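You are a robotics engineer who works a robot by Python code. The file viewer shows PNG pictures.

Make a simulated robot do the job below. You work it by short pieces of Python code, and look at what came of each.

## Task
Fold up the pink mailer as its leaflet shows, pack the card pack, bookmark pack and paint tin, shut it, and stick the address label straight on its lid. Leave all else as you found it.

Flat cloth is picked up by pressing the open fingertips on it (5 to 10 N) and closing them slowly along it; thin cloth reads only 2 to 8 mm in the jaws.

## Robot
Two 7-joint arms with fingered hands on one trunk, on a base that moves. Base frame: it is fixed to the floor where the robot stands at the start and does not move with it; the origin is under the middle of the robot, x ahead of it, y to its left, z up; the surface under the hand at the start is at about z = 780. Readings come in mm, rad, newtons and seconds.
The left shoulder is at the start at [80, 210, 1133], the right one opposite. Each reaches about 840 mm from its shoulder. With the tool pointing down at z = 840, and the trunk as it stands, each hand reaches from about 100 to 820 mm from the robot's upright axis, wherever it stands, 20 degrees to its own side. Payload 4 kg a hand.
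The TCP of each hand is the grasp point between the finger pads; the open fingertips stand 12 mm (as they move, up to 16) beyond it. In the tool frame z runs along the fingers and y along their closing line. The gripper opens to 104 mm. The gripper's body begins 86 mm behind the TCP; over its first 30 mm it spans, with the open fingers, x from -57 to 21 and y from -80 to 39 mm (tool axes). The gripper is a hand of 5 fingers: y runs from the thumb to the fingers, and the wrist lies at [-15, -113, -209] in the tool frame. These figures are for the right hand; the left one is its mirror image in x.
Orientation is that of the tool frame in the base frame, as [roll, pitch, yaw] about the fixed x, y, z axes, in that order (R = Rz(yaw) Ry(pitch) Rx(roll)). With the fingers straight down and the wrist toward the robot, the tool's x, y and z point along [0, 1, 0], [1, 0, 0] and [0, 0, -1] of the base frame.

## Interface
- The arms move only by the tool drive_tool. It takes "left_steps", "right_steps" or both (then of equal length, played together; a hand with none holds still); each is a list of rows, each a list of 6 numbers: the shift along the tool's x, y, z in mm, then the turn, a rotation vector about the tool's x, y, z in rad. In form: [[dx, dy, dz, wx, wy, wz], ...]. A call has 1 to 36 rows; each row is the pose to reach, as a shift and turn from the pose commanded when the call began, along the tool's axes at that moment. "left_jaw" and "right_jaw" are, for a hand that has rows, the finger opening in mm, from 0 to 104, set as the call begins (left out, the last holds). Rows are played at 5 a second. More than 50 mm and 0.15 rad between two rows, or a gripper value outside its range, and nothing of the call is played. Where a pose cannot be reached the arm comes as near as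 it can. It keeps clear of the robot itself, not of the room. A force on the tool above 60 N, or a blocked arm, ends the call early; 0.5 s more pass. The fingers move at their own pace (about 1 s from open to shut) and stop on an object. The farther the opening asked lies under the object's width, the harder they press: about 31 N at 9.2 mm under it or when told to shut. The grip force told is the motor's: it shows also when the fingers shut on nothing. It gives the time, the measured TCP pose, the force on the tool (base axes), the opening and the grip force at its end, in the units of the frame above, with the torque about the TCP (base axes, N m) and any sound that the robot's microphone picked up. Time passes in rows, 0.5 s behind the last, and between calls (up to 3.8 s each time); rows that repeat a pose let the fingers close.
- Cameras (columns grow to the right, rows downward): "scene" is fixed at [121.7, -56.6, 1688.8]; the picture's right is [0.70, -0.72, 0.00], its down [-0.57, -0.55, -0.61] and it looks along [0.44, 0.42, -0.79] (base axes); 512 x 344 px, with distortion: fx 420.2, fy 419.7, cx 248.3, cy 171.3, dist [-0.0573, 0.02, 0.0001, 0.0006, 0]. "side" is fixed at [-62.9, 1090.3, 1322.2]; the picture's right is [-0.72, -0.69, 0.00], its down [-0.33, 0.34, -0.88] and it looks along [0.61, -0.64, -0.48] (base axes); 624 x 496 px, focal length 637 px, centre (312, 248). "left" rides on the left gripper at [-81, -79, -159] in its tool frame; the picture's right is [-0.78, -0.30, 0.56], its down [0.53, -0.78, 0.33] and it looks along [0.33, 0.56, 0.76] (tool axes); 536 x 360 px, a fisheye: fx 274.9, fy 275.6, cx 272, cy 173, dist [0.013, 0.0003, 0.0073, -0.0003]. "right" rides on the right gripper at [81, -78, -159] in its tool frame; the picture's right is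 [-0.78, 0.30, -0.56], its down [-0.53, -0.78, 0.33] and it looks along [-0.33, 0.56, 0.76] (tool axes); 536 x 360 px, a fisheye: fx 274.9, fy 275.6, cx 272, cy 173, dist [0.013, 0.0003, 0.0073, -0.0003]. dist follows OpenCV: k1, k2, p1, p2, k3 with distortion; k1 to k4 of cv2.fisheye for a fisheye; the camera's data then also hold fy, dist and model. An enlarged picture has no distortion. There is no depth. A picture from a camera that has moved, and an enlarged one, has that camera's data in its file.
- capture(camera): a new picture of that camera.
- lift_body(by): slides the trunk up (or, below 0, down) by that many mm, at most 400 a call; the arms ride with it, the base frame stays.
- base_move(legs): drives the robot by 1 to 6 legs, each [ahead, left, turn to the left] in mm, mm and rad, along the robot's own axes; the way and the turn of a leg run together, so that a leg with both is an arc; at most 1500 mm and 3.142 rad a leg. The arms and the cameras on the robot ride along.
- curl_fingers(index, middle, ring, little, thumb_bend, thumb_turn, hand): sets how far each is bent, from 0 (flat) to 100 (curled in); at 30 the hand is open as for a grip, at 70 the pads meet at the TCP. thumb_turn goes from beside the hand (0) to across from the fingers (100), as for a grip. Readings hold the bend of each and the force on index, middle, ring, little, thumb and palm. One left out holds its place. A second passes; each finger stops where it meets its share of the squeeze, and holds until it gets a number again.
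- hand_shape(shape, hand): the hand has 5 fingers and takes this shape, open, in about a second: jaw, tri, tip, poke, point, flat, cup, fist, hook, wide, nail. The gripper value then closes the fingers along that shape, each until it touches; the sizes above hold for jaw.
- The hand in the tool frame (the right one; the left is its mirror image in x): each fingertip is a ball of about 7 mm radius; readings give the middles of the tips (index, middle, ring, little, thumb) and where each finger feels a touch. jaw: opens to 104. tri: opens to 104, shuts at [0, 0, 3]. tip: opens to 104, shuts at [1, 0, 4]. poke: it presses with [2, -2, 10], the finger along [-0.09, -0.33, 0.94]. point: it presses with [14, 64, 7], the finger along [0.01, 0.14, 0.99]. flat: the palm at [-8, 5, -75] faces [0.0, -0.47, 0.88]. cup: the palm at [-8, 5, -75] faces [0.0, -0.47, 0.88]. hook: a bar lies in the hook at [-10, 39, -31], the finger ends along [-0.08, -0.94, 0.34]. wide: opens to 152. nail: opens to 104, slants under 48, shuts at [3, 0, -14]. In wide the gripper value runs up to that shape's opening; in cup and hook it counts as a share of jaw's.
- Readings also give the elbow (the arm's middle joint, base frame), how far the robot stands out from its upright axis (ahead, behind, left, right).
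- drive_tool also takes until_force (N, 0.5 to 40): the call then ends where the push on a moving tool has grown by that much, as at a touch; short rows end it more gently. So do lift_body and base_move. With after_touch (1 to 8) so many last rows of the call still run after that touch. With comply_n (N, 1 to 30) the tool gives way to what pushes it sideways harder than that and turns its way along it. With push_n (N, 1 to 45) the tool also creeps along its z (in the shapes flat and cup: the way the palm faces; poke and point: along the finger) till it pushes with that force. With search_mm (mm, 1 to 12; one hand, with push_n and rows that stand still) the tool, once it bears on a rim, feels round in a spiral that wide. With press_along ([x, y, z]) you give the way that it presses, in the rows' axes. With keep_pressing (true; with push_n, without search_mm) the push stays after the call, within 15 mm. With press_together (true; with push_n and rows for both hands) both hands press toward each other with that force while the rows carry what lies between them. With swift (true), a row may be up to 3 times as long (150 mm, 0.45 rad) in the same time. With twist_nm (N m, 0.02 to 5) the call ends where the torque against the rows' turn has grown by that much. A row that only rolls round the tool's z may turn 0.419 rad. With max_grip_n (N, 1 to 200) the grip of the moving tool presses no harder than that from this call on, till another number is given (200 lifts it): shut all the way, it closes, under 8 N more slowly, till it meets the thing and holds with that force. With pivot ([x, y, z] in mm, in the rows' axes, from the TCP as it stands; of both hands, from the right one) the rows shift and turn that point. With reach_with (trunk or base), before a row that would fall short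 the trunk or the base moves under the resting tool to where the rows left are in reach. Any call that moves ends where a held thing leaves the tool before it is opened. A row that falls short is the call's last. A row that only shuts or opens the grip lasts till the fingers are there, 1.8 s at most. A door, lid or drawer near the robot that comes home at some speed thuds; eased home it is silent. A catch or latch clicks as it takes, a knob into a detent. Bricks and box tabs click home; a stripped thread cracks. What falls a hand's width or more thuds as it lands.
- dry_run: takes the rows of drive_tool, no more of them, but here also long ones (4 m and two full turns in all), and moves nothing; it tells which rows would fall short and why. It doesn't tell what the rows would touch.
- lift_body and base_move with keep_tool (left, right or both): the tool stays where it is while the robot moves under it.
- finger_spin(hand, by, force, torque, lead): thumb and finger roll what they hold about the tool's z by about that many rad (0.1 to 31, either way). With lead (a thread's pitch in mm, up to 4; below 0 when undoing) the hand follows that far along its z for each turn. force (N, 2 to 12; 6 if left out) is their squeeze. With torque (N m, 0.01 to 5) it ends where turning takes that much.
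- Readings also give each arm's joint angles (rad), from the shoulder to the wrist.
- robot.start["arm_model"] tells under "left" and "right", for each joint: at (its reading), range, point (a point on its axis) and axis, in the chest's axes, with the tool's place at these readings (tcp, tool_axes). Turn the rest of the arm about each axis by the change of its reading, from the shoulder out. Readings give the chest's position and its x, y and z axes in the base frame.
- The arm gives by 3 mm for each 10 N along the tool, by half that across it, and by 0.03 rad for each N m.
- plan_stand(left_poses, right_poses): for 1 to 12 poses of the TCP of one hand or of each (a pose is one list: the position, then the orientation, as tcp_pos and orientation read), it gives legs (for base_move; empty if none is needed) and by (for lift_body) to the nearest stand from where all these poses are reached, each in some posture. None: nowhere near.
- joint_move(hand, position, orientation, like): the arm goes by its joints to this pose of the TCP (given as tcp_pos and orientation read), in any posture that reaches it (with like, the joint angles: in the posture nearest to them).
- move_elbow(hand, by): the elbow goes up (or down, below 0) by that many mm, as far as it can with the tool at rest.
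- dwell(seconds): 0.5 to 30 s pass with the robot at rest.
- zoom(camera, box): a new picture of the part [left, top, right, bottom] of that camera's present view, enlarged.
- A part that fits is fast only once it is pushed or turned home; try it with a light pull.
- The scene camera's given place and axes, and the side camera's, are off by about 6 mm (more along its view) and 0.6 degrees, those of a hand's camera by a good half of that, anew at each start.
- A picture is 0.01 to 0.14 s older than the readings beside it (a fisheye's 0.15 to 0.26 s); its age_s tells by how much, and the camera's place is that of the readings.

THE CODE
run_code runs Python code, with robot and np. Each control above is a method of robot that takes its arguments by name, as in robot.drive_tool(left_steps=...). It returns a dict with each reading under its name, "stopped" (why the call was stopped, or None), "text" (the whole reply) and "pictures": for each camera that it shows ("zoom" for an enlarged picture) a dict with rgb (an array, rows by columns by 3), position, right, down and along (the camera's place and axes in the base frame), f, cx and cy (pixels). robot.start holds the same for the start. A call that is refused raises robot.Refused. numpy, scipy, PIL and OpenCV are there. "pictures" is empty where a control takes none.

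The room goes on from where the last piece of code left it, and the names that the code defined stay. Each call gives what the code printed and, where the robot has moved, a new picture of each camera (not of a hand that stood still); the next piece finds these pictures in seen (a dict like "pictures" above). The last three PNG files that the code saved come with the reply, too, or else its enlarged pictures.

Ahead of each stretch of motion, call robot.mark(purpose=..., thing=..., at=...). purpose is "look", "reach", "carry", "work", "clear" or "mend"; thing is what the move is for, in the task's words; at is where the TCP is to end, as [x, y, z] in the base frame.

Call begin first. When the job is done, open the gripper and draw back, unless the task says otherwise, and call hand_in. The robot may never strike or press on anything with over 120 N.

Request:
begin()

```text
The code runs in /workdir/runs/start0.
clock: 0.0
left_tcp_pos: [312.9, 475.1, 1038.4]
left_orientation: [-3.141, 0.002, 1.572]
left_contact_force: [0.5, 0.3, 0.0]
left_torque: [0.04, 0.01, -0.01]
left_finger_gap: 103.8
left_grasp_force: 0.1
left_shape: jaw
left_bend: [30.0, 30.0, 30.0, 30.0, 30.0, 97.0]
left_finger forces: [0.1, 0.1, 0.0, 0.0, 0.0, 0.0]
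left_fingertips: [[-5.8, 57.5, 3.4], [10.7, 58.3, 3.6], [28.0, 60.0, 0.1], [43.4, 56.4, -18.6], [0.0, -58.7, 2.0]]
left_joint angles: [-1.436, -1.161, 2.508, 1.874, 1.405, -1.901, -0.113]
left_elbow: [32.2, 475.8, 998.9]
right_tcp_pos: [530.5, 54.5, 1045.6]
right_orientation: [-3.139, 0.001, 1.571]
right_contact_force: [-0.9, -0.4, 1.5]
right_torque: [-0.01, 0.01, -0.04]
right_finger_gap: 103.6
right_grasp_force: 0.0
right_shape: jaw
right_bend: [30.0, 30.0, 30.0, 30.0, 30.0, 97.0]
right_finger forces: [0.0, 0.1, 0.0, 0.0, 0.1, 0.1]
right_fingertips: [[5.8, 58.1, 3.1], [-11.0, 59.3, 3.7], [-27.9, 58.8, -0.1], [-43.1, 57.3, -18.6], [1.0, -59.0, 1.9]]
right_joint angles: [-0.241, 1.278, -0.613, 1.396, 0.251, -2.007, 0.792]
right_elbow: [355.8, -154.0, 1032.2]
trunk travel left (down, up): [-508.0, 332.0]
robot x, y, heading: [-3.2, -3.5, -0.005]
stands out: [607.0, 270.0, 539.0, 286.0]
chest position: [2.7, 1.8, 1132.5]
chest axes: [[1.0, 0.0, -0.0021], [0.0, 1.0, -0.0017], [0.0021, 0.0017, 1.0]]
at 0 s; pictures: scene, right, left, side
```

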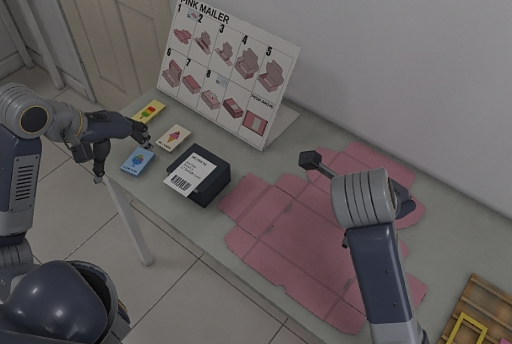

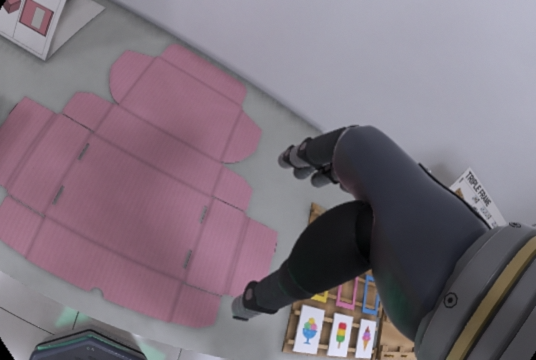

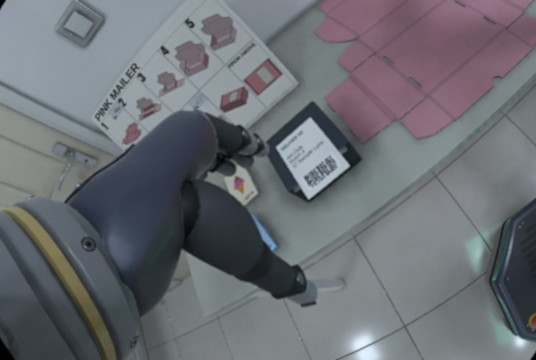

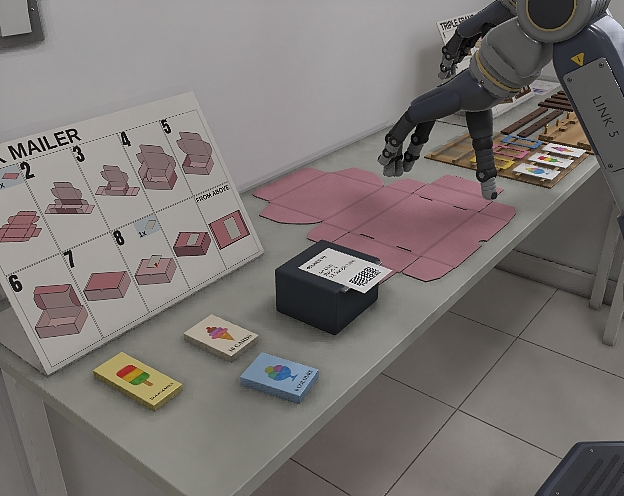

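```python
from PIL import Image
import os
print(robot.start.keys())
def save(p,name):
    Image.fromarray(p['rgb']).save(name)
r=robot.zoom(camera='scene',box=[150,0,310,155]); save(r['pictures']['zoom'],'z1.png')
print(r['text'], {k:v for k,v in r['pictures']['zoom'].items() if k!='rgb'}, r['pictures']['zoom']['rgb'].shape)
r=robot.zoom(camera='side',box=[0,90,270,380]); save(r['pictures']['zoom'],'z2.png')
r=robot.zoom(camera='scene',box=[200,130,440,344]); save(r['pictures']['zoom'],'z3.png')
print(robot.start['arm_model'])
```

```text
dict_keys(['stopped', 'text', 'clock', 'left_tcp_pos', 'left_orientation', 'left_contact_force', 'left_torque', 'left_finger_gap', 'left_grasp_force', 'left_shape', 'left_bend', 'left_finger forces', 'left_fingertips', 'left_joint angles', 'left_elbow', 'right_tcp_pos', 'right_orientation', 'right_contact_force', 'right_torque', 'right_finger_gap', 'right_grasp_force', 'right_shape', 'right_bend', 'right_finger forces', 'right_fingertips', 'right_joint angles', 'right_elbow', 'trunk travel left (down, up)', 'robot x, y, heading', 'stands out', 'chest position', 'chest axes', 'pictures', 'arm_model'])
2.20 times; it has an f, cx and cy of its own {'position': array([ 121.7,  -56.6, 1688.8]), 'right': array([ 0.6955, -0.7185,  0.    ]), 'down': array([-0.5709, -0.5526, -0.6071]), 'along': array([ 0.4362,  0.4223, -0.7946]), 'f': 922.8, 'cx': 296.9, 'cy': 381.3, 'age_s': 0.126} (346, 512, 3)
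{'left': {'at': [-1.43676, -1.16012, 2.50856, 1.87483, 1.40586, -1.90031, -0.11432], 'range': [[-1.8675, 1.8675], [-1.15192, 2.16421], [-2.56563, 2.56563], [0.03491, 2.56563], [-2.86234, 2.86234], [-2.00713, 2.00713], [-3.00197, 3.00197]], 'point': [[77.5, 208.0, 70.6], [77.6, 208.1, 0.6], [66.7, 289.9, -35.2], [30.3, 472.9, -133.6], [82.5, 463.4, -51.1], [195.4, 485.1, 117.4], [237.7, 485.2, 61.6]], 'axis': [[-0.0021, -0.0017, 1.0], [-0.991, -0.1336, -0.0023], [0.1217, -0.9093, 0.3979], [0.8317, -0.1254, -0.5409], [-0.5534, -0.1063, -0.8261], [0.0911, -0.9936, 0.0668], [-0.6043, -0.0018, 0.7967]], 'slides': [False, False, False, False, False, False, False], 'tcp': [309.5, 470.6, -91.5], 'tool_axes': [[-0.0002, 1.0, 0.0021], [1.0, 0.0002, 0.0031], [0.0031, 0.0021, -1.0]]}, 'right': {'at': [-0.24068, 1.2781, -0.61279, 1.39644, 0.25133, -2.00783, 0.7929], 'range': [[-1.8675, 1.8675], [-1.15192, 2.16421], [-2.56563, 2.56563], [0.03491, 2.56563], [-2.86234, 2.86234], [-2.00713, 2.00713], [-3.00197, 3.00197]], 'point': [[77.5, -212.0, 69.9], [77.6, -211.9, -0.1], [161.4, -191.3, -25.9], [355.0, -155.6, -101.7], [361.0, -96.2, -23.9], [412.1, 35.2, 123.6], [454.4, 35.3, 67.8]], 'axis': [[0.0021, 0.0017, -1.0], [0.2383, -0.9712, -0.0011], [0.9305, 0.2286, -0.2862], [0.355, -0.7558, 0.5502], [0.2506, 0.6439, 0.7229], [0.5678, -0.7026, 0.429], [0.6044, 0.002, -0.7967]], 'slides': [False, False, False, False, False, False, False], 'tcp': [526.3, 50.7, -85.3], 'tool_axes': [[-0.0003, 1.0, 0.0022], [1.0, 0.0003, 0.0032], [0.0032, 0.0022, -1.0]]}}
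at 0 s; pictures: z1.png, z2.png, z3.png
```

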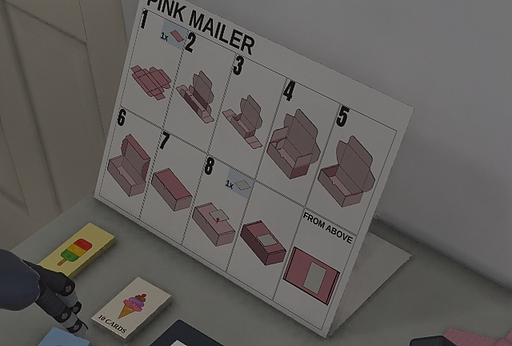

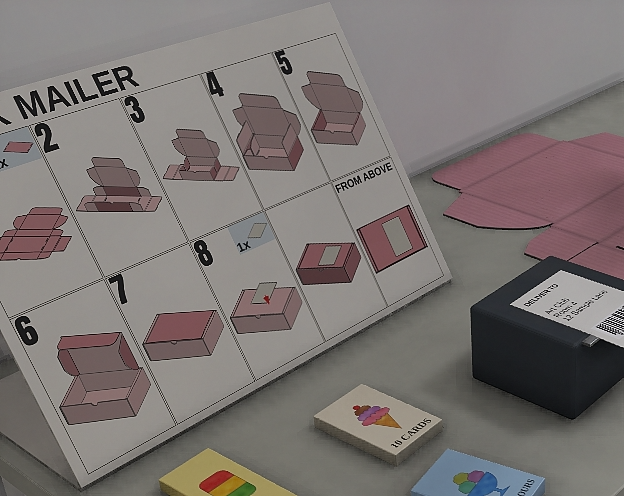

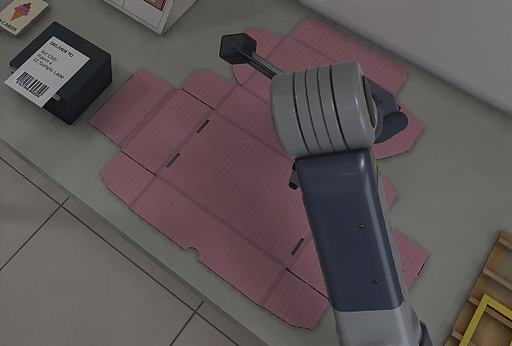

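```python
def zs(cam,box,name):
    r=robot.zoom(camera=cam,box=box); p=r['pictures']['zoom']; save(p,name); return p
zs('side',[0,150,115,260],'z1.png')
zs('side',[120,110,235,215],'z2.png')
zs('side',[10,250,135,355],'z3.png')
```

```text
at 0 s; pictures: z1.png, z2.png, z3.png
```

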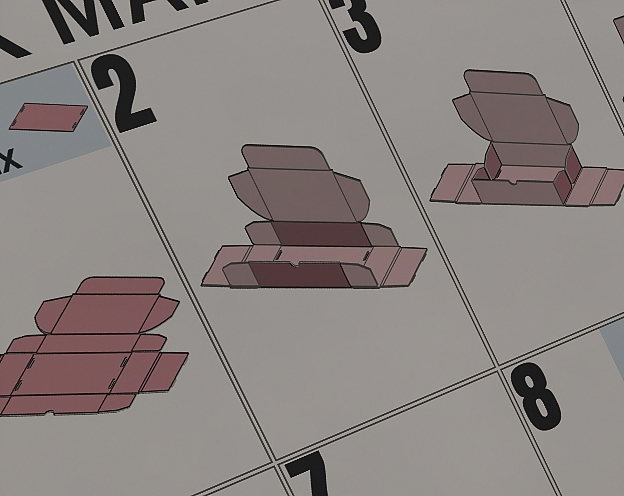

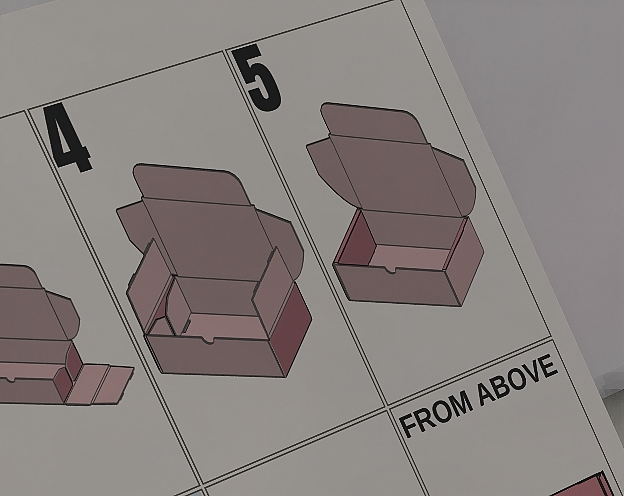

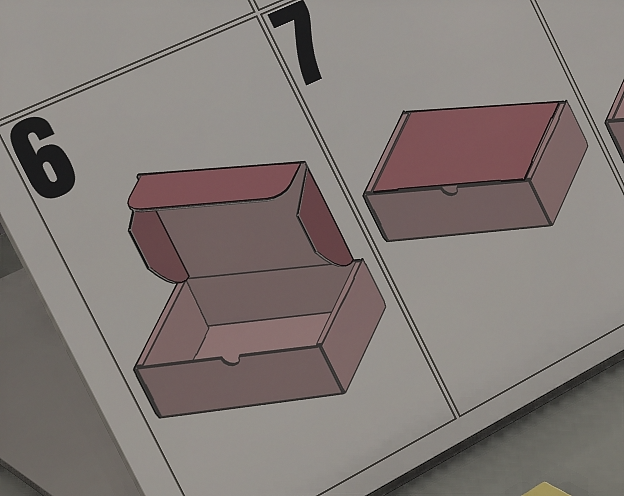

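```python
zs('side',[130,190,260,295],'z1.png')
zs('scene',[165,10,245,75],'z2.png')
zs('scene',[210,30,295,105],'z3.png')
```

```text
at 0 s; pictures: z1.png, z2.png, z3.png
```

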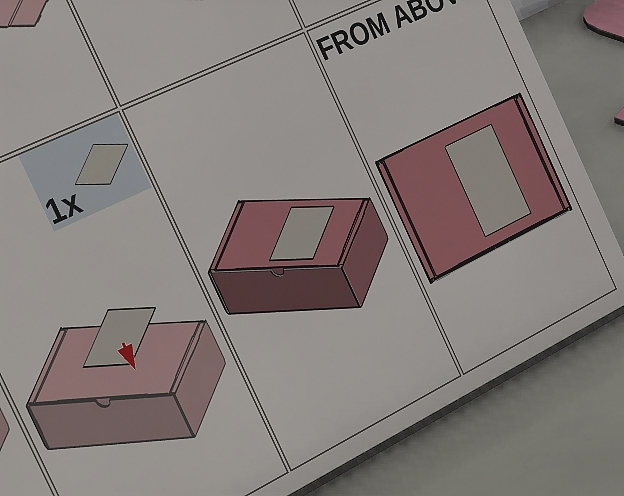

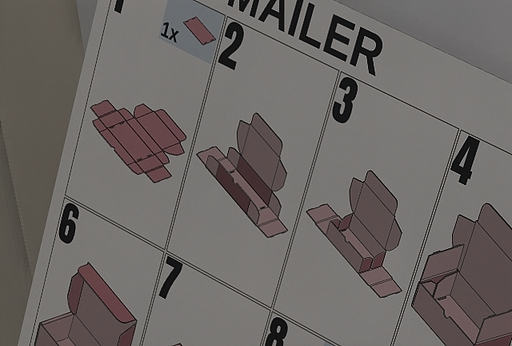

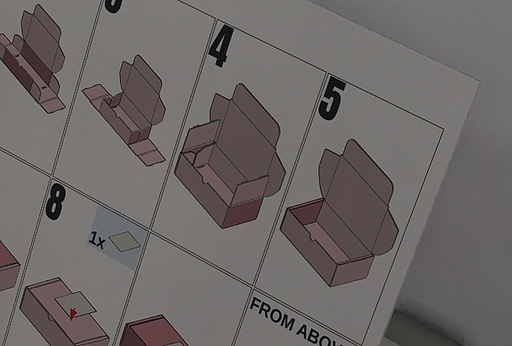

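```python
import cv2
from scipy.spatial.transform import Rotation as Rot
P0=robot.start['pictures']
for k,p in P0.items(): print(k,{a:b for a,b in p.items() if a!='rgb'})
def camR(p):
    R=np.array([p['right'],p['down'],p['along']],float)
    u,s,vt=np.linalg.svd(R); return u@vt
def proj(p,X):
    X=np.asarray(X,float); sh=X.shape[:-1]; X=X.reshape(-1,3)
    c=(X-np.array(p['position']))@camR(p).T
    fx=p['f']; fy=p.get('fy',fx); d=p.get('dist'); m=p.get('model')
    if d is not None and 'fish' in str(m):
        r=np.hypot(c[:,0],c[:,1]); th=np.arctan2(r,c[:,2])
        td=th*(1+d[0]*th**2+d[1]*th**4+d[2]*th**6+d[3]*th**8)
        x=c[:,0]/np.maximum(r,1e-9)*td; y=c[:,1]/np.maximum(r,1e-9)*td
    else:
        x=c[:,0]/c[:,2]; y=c[:,1]/c[:,2]
        if d is not None:
            r2=x*x+y*y; k=1+d[0]*r2+d[1]*r2**2+d[4]*r2**3
            x,y=x*k+2*d[2]*x*y+d[3]*(r2+2*x*x), y*k+d[2]*(r2+2*y*y)+2*d[3]*x*y
        x=np.where(c[:,2]>0,x,1e3)
    return np.stack([fx*x+p['cx'],fy*y+p['cy']],-1).reshape(sh+(2,))
def ray(p,uv):
    fx=p['f']; fy=p.get('fy',fx); d=p.get('dist'); m=p.get('model')
    x=(uv[0]-p['cx'])/fx; y=(uv[1]-p['cy'])/fy
    if d is not None and 'fish' in str(m):
        td=np.hypot(x,y); th=td
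        for i in range(20): th=td/(1+d[0]*th**2+d[1]*th**4+d[2]*th**6+d[3]*th**8)
        v=np.array([x/max(td,1e-9)*np.sin(th),y/max(td,1e-9)*np.sin(th),np.cos(th)])
    else:
        if d is not None:
            x0,y0=x,y
            for i in range(20):
                r2=x*x+y*y; k=1+d[0]*r2+d[1]*r2**2+d[4]*r2**3
                x,y=(x0-2*d[2]*x*y-d[3]*(r2+2*x*x))/k,(y0-d[2]*(r2+2*y*y)-2*d[3]*x*y)/k
        v=np.array([x,y,1.]); v/=np.linalg.norm(v)
    return np.array(p['position'],float), camR(p).T@v
def hit(p,uv,z):
    o,v=ray(p,uv); return o+v*(z-o[2])/v[2]
def tri(obs):
    A=np.zeros((3,3)); b=np.zeros(3); L=[]
    for p,uv in obs:
        o,v=ray(p,uv); M=np.eye(3)-np.outer(v,v); A+=M; b+=M@o; L.append((o,M))
    X=np.linalg.solve(A,b); return X.round(1),[round(float(np.linalg.norm(M@(X-o))),1) for o,M in L]
def rect(p,z,xr,yr,s=1.5,grid=50,gain=1.0):
    # picture up = +x, picture right = -y
    H=int((xr[1]-xr[0])*s); W=int((yr[1]-yr[0])*s)
    xs=xr[1]-np.arange(H)/s; ys=yr[1]-np.arange(W)/s
    X=np.stack([np.repeat(xs[:,None],W,1),np.repeat(ys[None],H,0),np.full((H,W),z)],-1)
    uv=proj(p,X).astype(np.float32)
    im=cv2.remap(p['rgb'],uv[...,0],uv[...,1],cv2.INTER_CUBIC)
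    im=np.clip(im.astype(float)*gain,0,255).astype(np.uint8)
    if grid:
        for x in range(int(np.ceil(xr[0]/grid)*grid),int(xr[1]),grid):
            r=int(round((xr[1]-x)*s)); cv2.putText(im,str(x),(0,r),0,0.4,(255,255,0),1)
            for y in range(int(np.ceil(yr[0]/grid)*grid),int(yr[1]),grid):
                c=int(round((yr[1]-y)*s)); cv2.drawMarker(im,(c,r),(0,255,255),cv2.MARKER_CROSS,5,1)
        for y in range(int(np.ceil(yr[0]/grid)*grid),int(yr[1]),grid):
            c=int(round((yr[1]-y)*s)); cv2.putText(im,str(y),(c-10,H-3),0,0.4,(255,255,0),1)
    return im
def sv(im,n): Image.fromarray(im).save(n)
sv(rect(P0['right'],782,(250,850),(-350,400),1.4),'z1.png')
zsn=robot.zoom(camera='scene',box=[200,130,440,344])['pictures']['zoom']
sv(rect(zsn,782,(250,850),(-350,400),1.4,gain=1.5),'z2.png')
zsd=robot.zoom(camera='side',box=[240,130,540,330])['pictures']['zoom']
sv(rect(zsd,782,(250,850),(-350,400),1.4,gain=1.3),'z3.png')
```

```text
scene {'position': array([ 121.7,  -56.6, 1688.8]), 'right': array([ 0.6955, -0.7185,  0.    ]), 'down': array([-0.5709, -0.5526, -0.6071]), 'along': array([ 0.4362,  0.4223, -0.7946]), 'f': 420.2, 'cx': 248.3, 'cy': 171.3, 'fy': 419.7, 'dist': array([-0.0573,  0.02  ,  0.0001,  0.0006,  0.    ]), 'model': 'radial', 'age_s': 0.126}
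right {'position': array([ 453.3,  135.3, 1204.2]), 'right': array([ 0.2959, -0.7754,  0.5579]), 'down': array([-0.7773, -0.5349, -0.3312]), 'along': array([ 0.5551, -0.3357, -0.761 ]), 'f': 274.9, 'cx': 272.0, 'cy': 173.0, 'fy': 275.6, 'dist': array([ 0.013 ,  0.0003,  0.0073, -0.0003]), 'model': 'fisheye', 'age_s': 0.216}
left {'position': array([ 234.8,  393.5, 1196.8]), 'right': array([-0.2978, -0.777 , -0.5547]), 'down': array([-0.7775,  0.5345, -0.3313]), 'along': array([ 0.5539,  0.3327, -0.7632]), 'f': 274.9, 'cx': 272.0, 'cy': 173.0, 'fy': 275.6, 'dist': array([ 0.013 ,  0.0003,  0.0073, -0.0003]), 'model': 'fisheye', 'age_s': 0.188}
side {'position': array([ -62.9, 1090.3, 1322.2]), 'right': array([-0.7222, -0.6916,  0.    ]), 'down': array([-0.3287,  0.3432, -0.8798]), 'along': array([ 0.6085, -0.6355, -0.4753]), 'f': 637.2, 'cx': 312.0, 'cy': 248.0, 'age_s': 0.106}
at 0 s; pictures: z1.png, z2.png, z3.png
```

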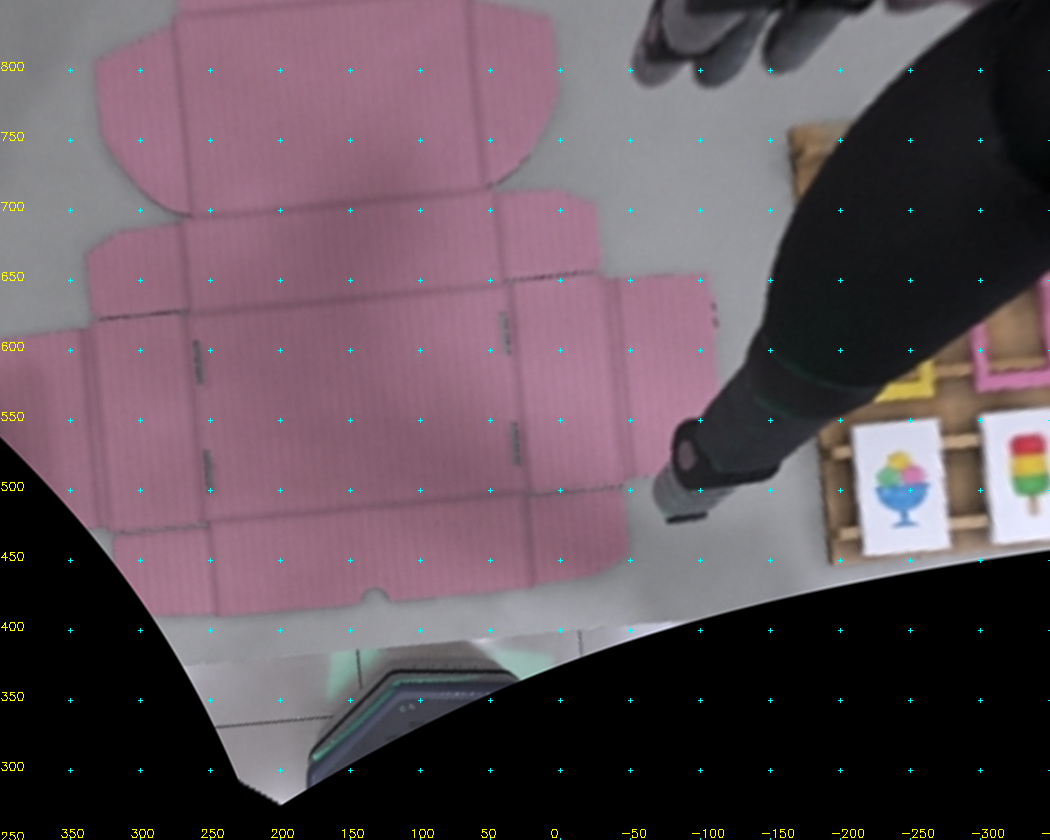

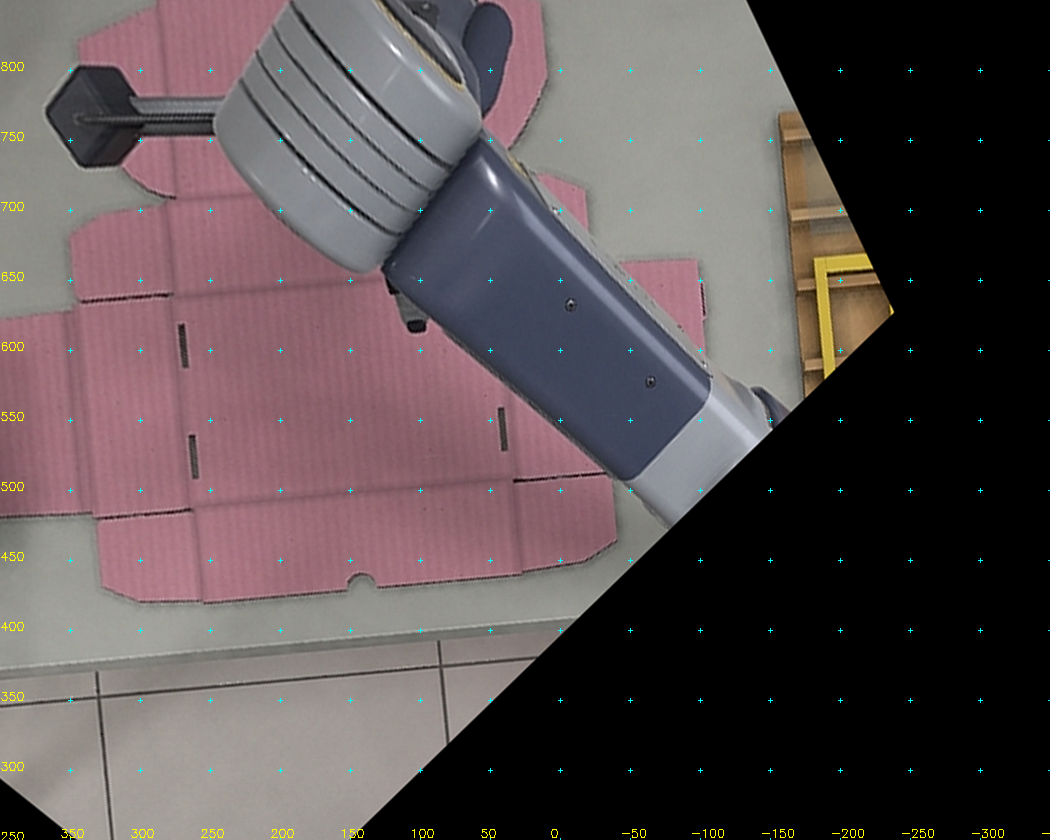

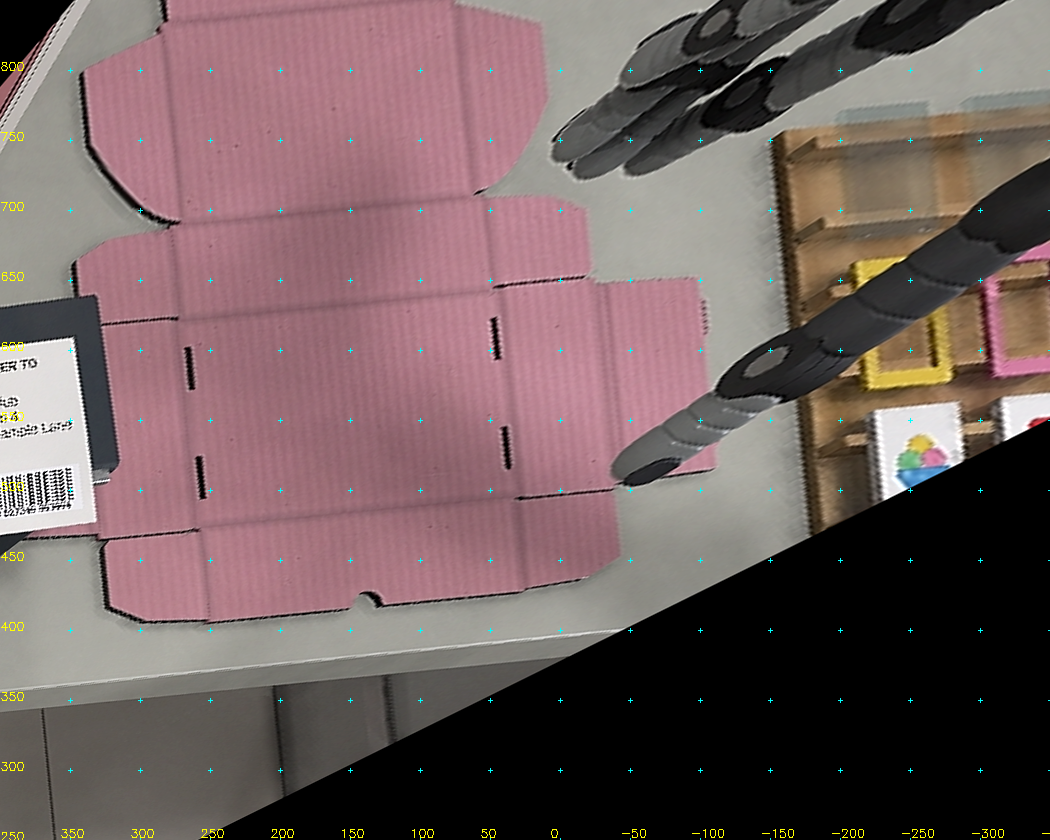

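```python
sv(rect(P0['scene'],782,(250,1050),(-300,900),1.0,gain=1.5),'z1.png')
zs('side',[240,150,400,260],'z2.png')
zs('side',[380,160,530,290],'z3.png')
```

```text
at 0 s; pictures: z1.png, z2.png, z3.png
```

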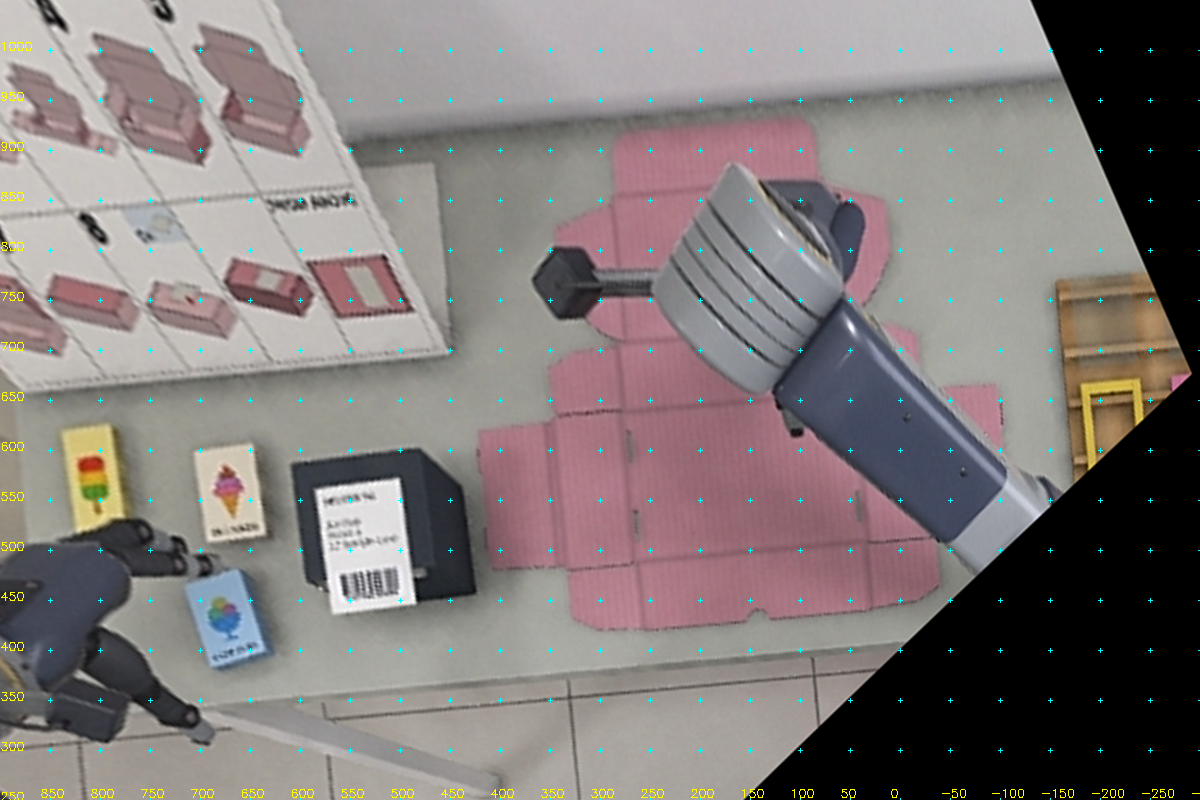

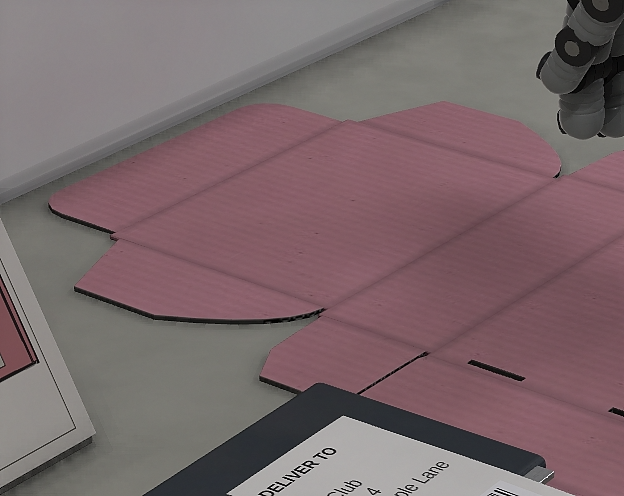

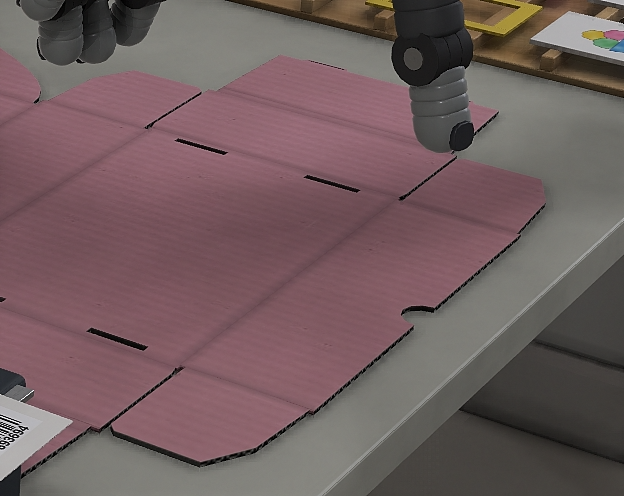

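```python
zs('side',[260,225,410,345],'z1.png')
zs('side',[80,300,330,430],'z2.png')
zs('scene',[110,90,245,215],'z3.png')
```

```text
at 0 s; pictures: z1.png, z2.png, z3.png
```

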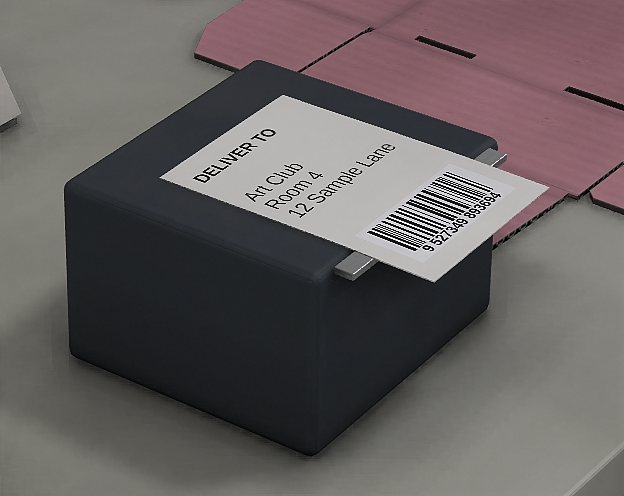

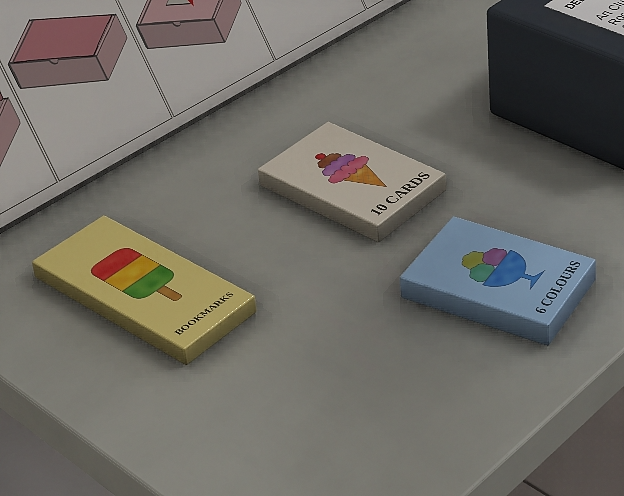

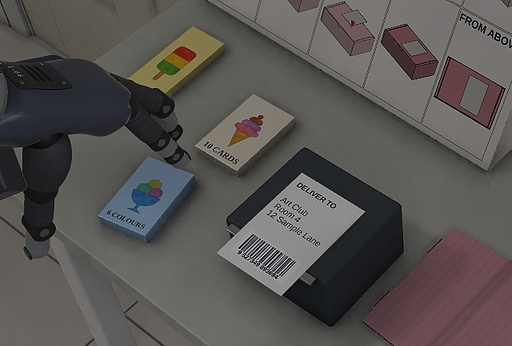

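```python
import time
zs('side',[370,60,530,210],'z1.png')
zs('side',[460,155,520,210],'z2.png')
zs('side',[370,125,440,185],'z3.png')
```

```text
at 0 s; pictures: z1.png, z2.png, z3.png
```

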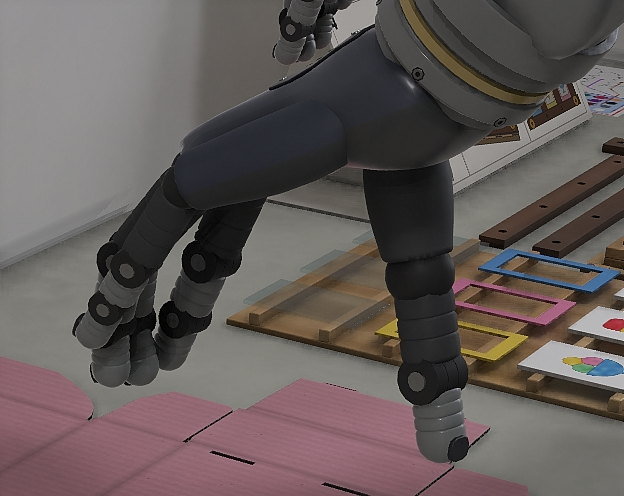

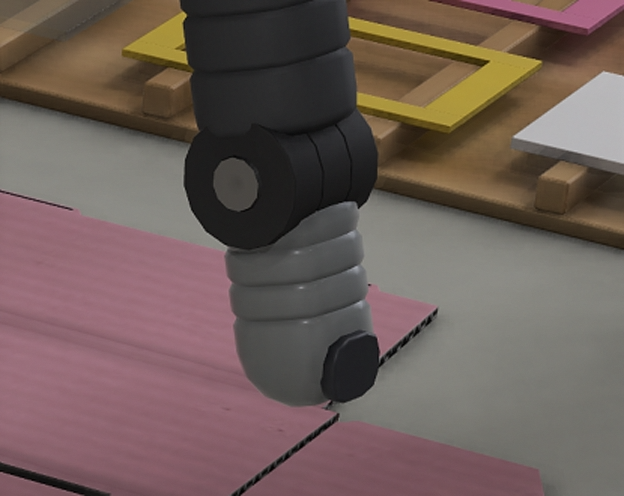

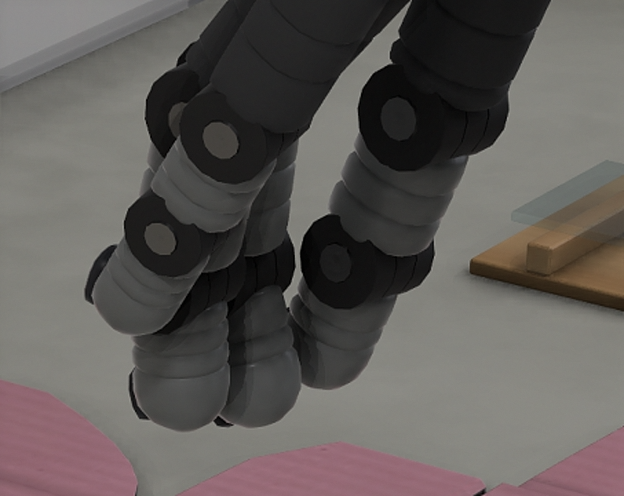

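```python
def mosaic(cam,z,xr,yr,s=2,tile=150,grid=50,gain=1.0,fix=None):
    base=robot.capture(camera=cam)['pictures'][cam]
    if fix: base=fix(cam,base)
    Hh,Ww=base['rgb'].shape[:2]
    H=int((xr[1]-xr[0])*s); W=int((yr[1]-yr[0])*s)
    xs=xr[1]-np.arange(H)/s; ys=yr[1]-np.arange(W)/s
    X=np.stack([np.repeat(xs[:,None],W,1),np.repeat(ys[None],H,0),np.full((H,W),z)],-1)
    out=np.zeros((H,W,3),np.uint8); t=int(tile*s)
    for i in range(0,H,t):
        for j in range(0,W,t):
            Xi=X[i:i+t,j:j+t]; uv=proj(base,Xi[::8,::8]).reshape(-1,2)
            l,tp=uv.min(0)-6; r,b=uv.max(0)+6
            l=max(l,0);tp=max(tp,0);r=min(r,Ww);b=min(b,Hh)
            if r-l<10 or b-tp<10: continue
            try: p=robot.zoom(camera=cam,box=[int(l),int(tp),int(r),int(b)])['pictures']['zoom']
            except Exception as e: continue
            if fix: p=fix(cam,p)
            uv=proj(p,Xi).astype(np.float32)
            out[i:i+t,j:j+t]=cv2.remap(p['rgb'],uv[...,0],uv[...,1],cv2.INTER_CUBIC)
    im=np.clip(out.astype(float)*gain,0,255).astype(np.uint8)
    if grid:
        for x in range(int(np.ceil(xr[0]/grid)*grid),int(xr[1]),grid):
            r=int(round((xr[1]-x)*s)); cv2.putText(im,str(x),(0,r),0,0.4,(255,255,0),1)
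            for y in range(int(np.ceil(yr[0]/grid)*grid),int(yr[1]),grid):
                c=int(round((yr[1]-y)*s)); cv2.drawMarker(im,(c,r),(0,255,255),cv2.MARKER_CROSS,5,1)
        for y in range(int(np.ceil(yr[0]/grid)*grid),int(yr[1]),grid):
            c=int(round((yr[1]-y)*s)); cv2.putText(im,str(y),(c-10,H-3),0,0.4,(255,255,0),1)
    return im
MS={}
for n,cam,g in [('z1.png','right',1.1),('z2.png','scene',1.6),('z3.png','side',1.3)]:
    MS[cam]=mosaic(cam,783,(380,950),(-130,440),2,gain=g,grid=0); sv(MS[cam],n)
```

```text
at 0 s; pictures: z1.png, z2.png, z3.png
```

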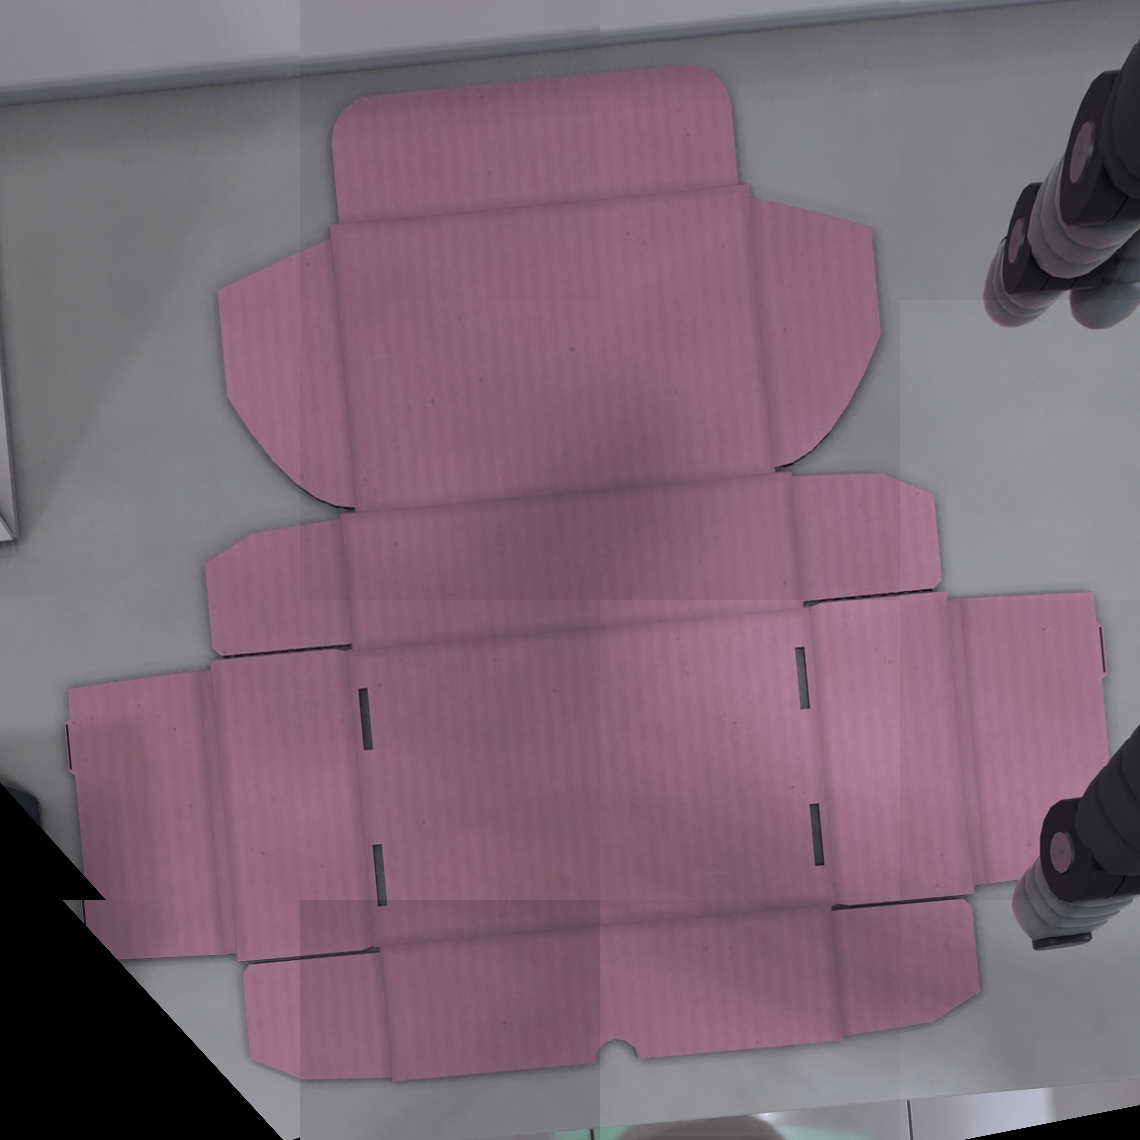

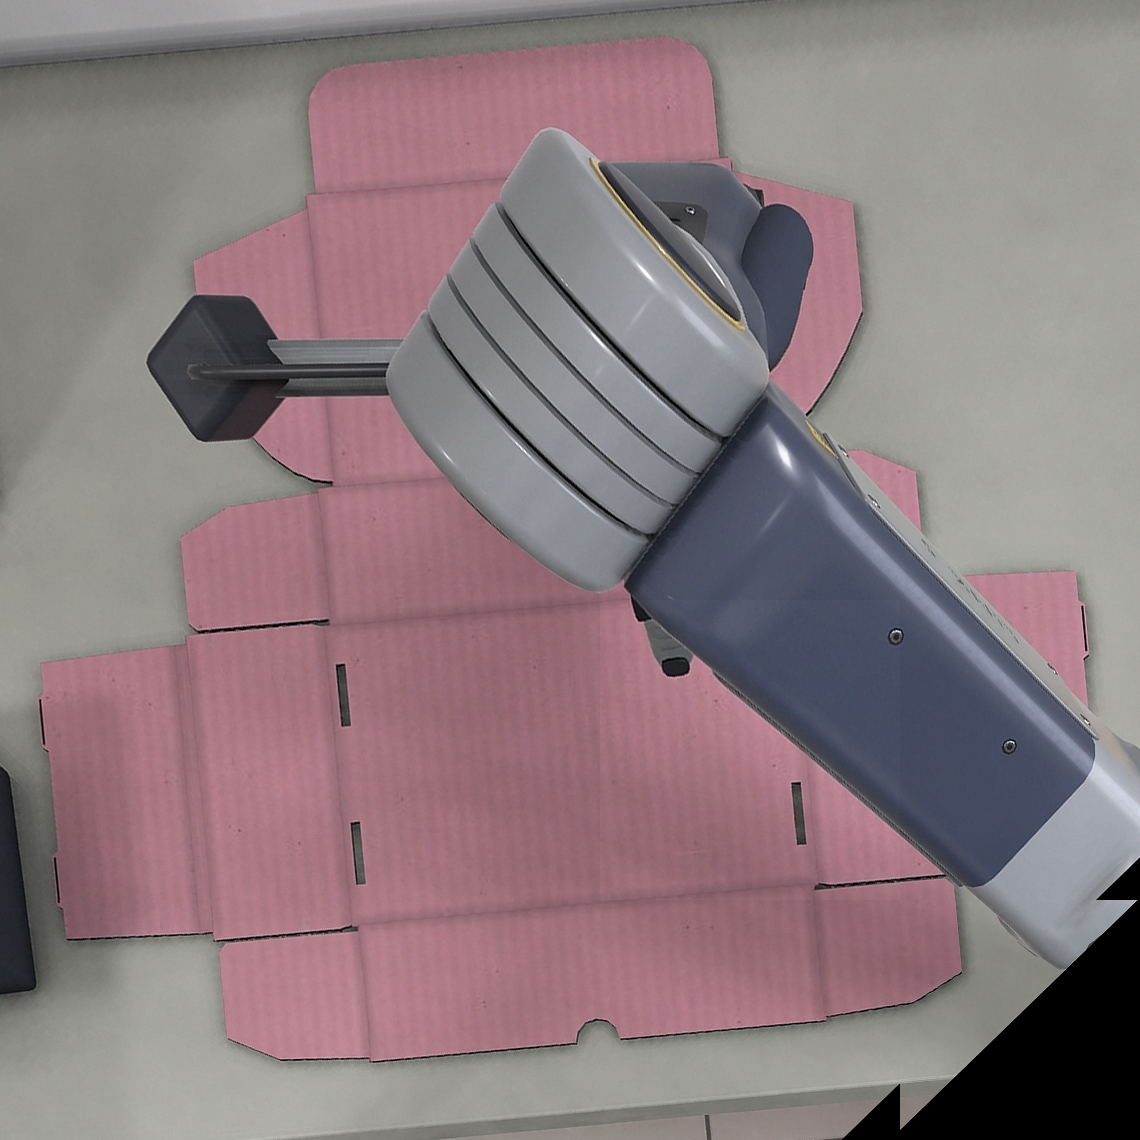

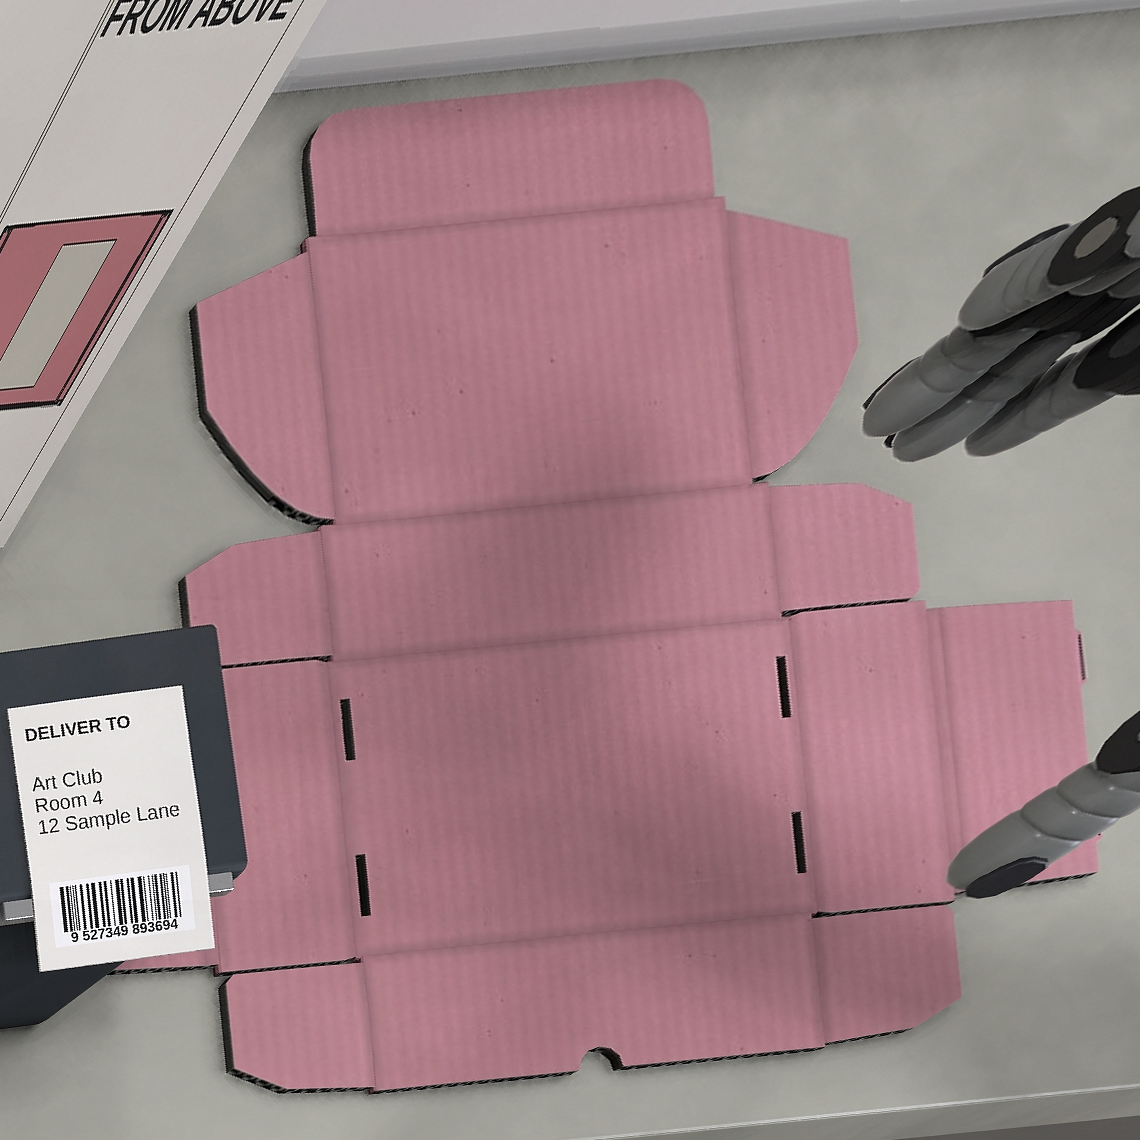

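```python
for n,cam,g in [('z1.png','left',1.1),('z2.png','scene',1.6),('z3.png','side',1.3)]:
    MS[cam+'2']=mosaic(cam,783,(330,730),(240,870),2,gain=g,grid=0); sv(MS[cam+'2'],n)
```

```text
at 0 s; pictures: z1.png, z2.png, z3.png
```

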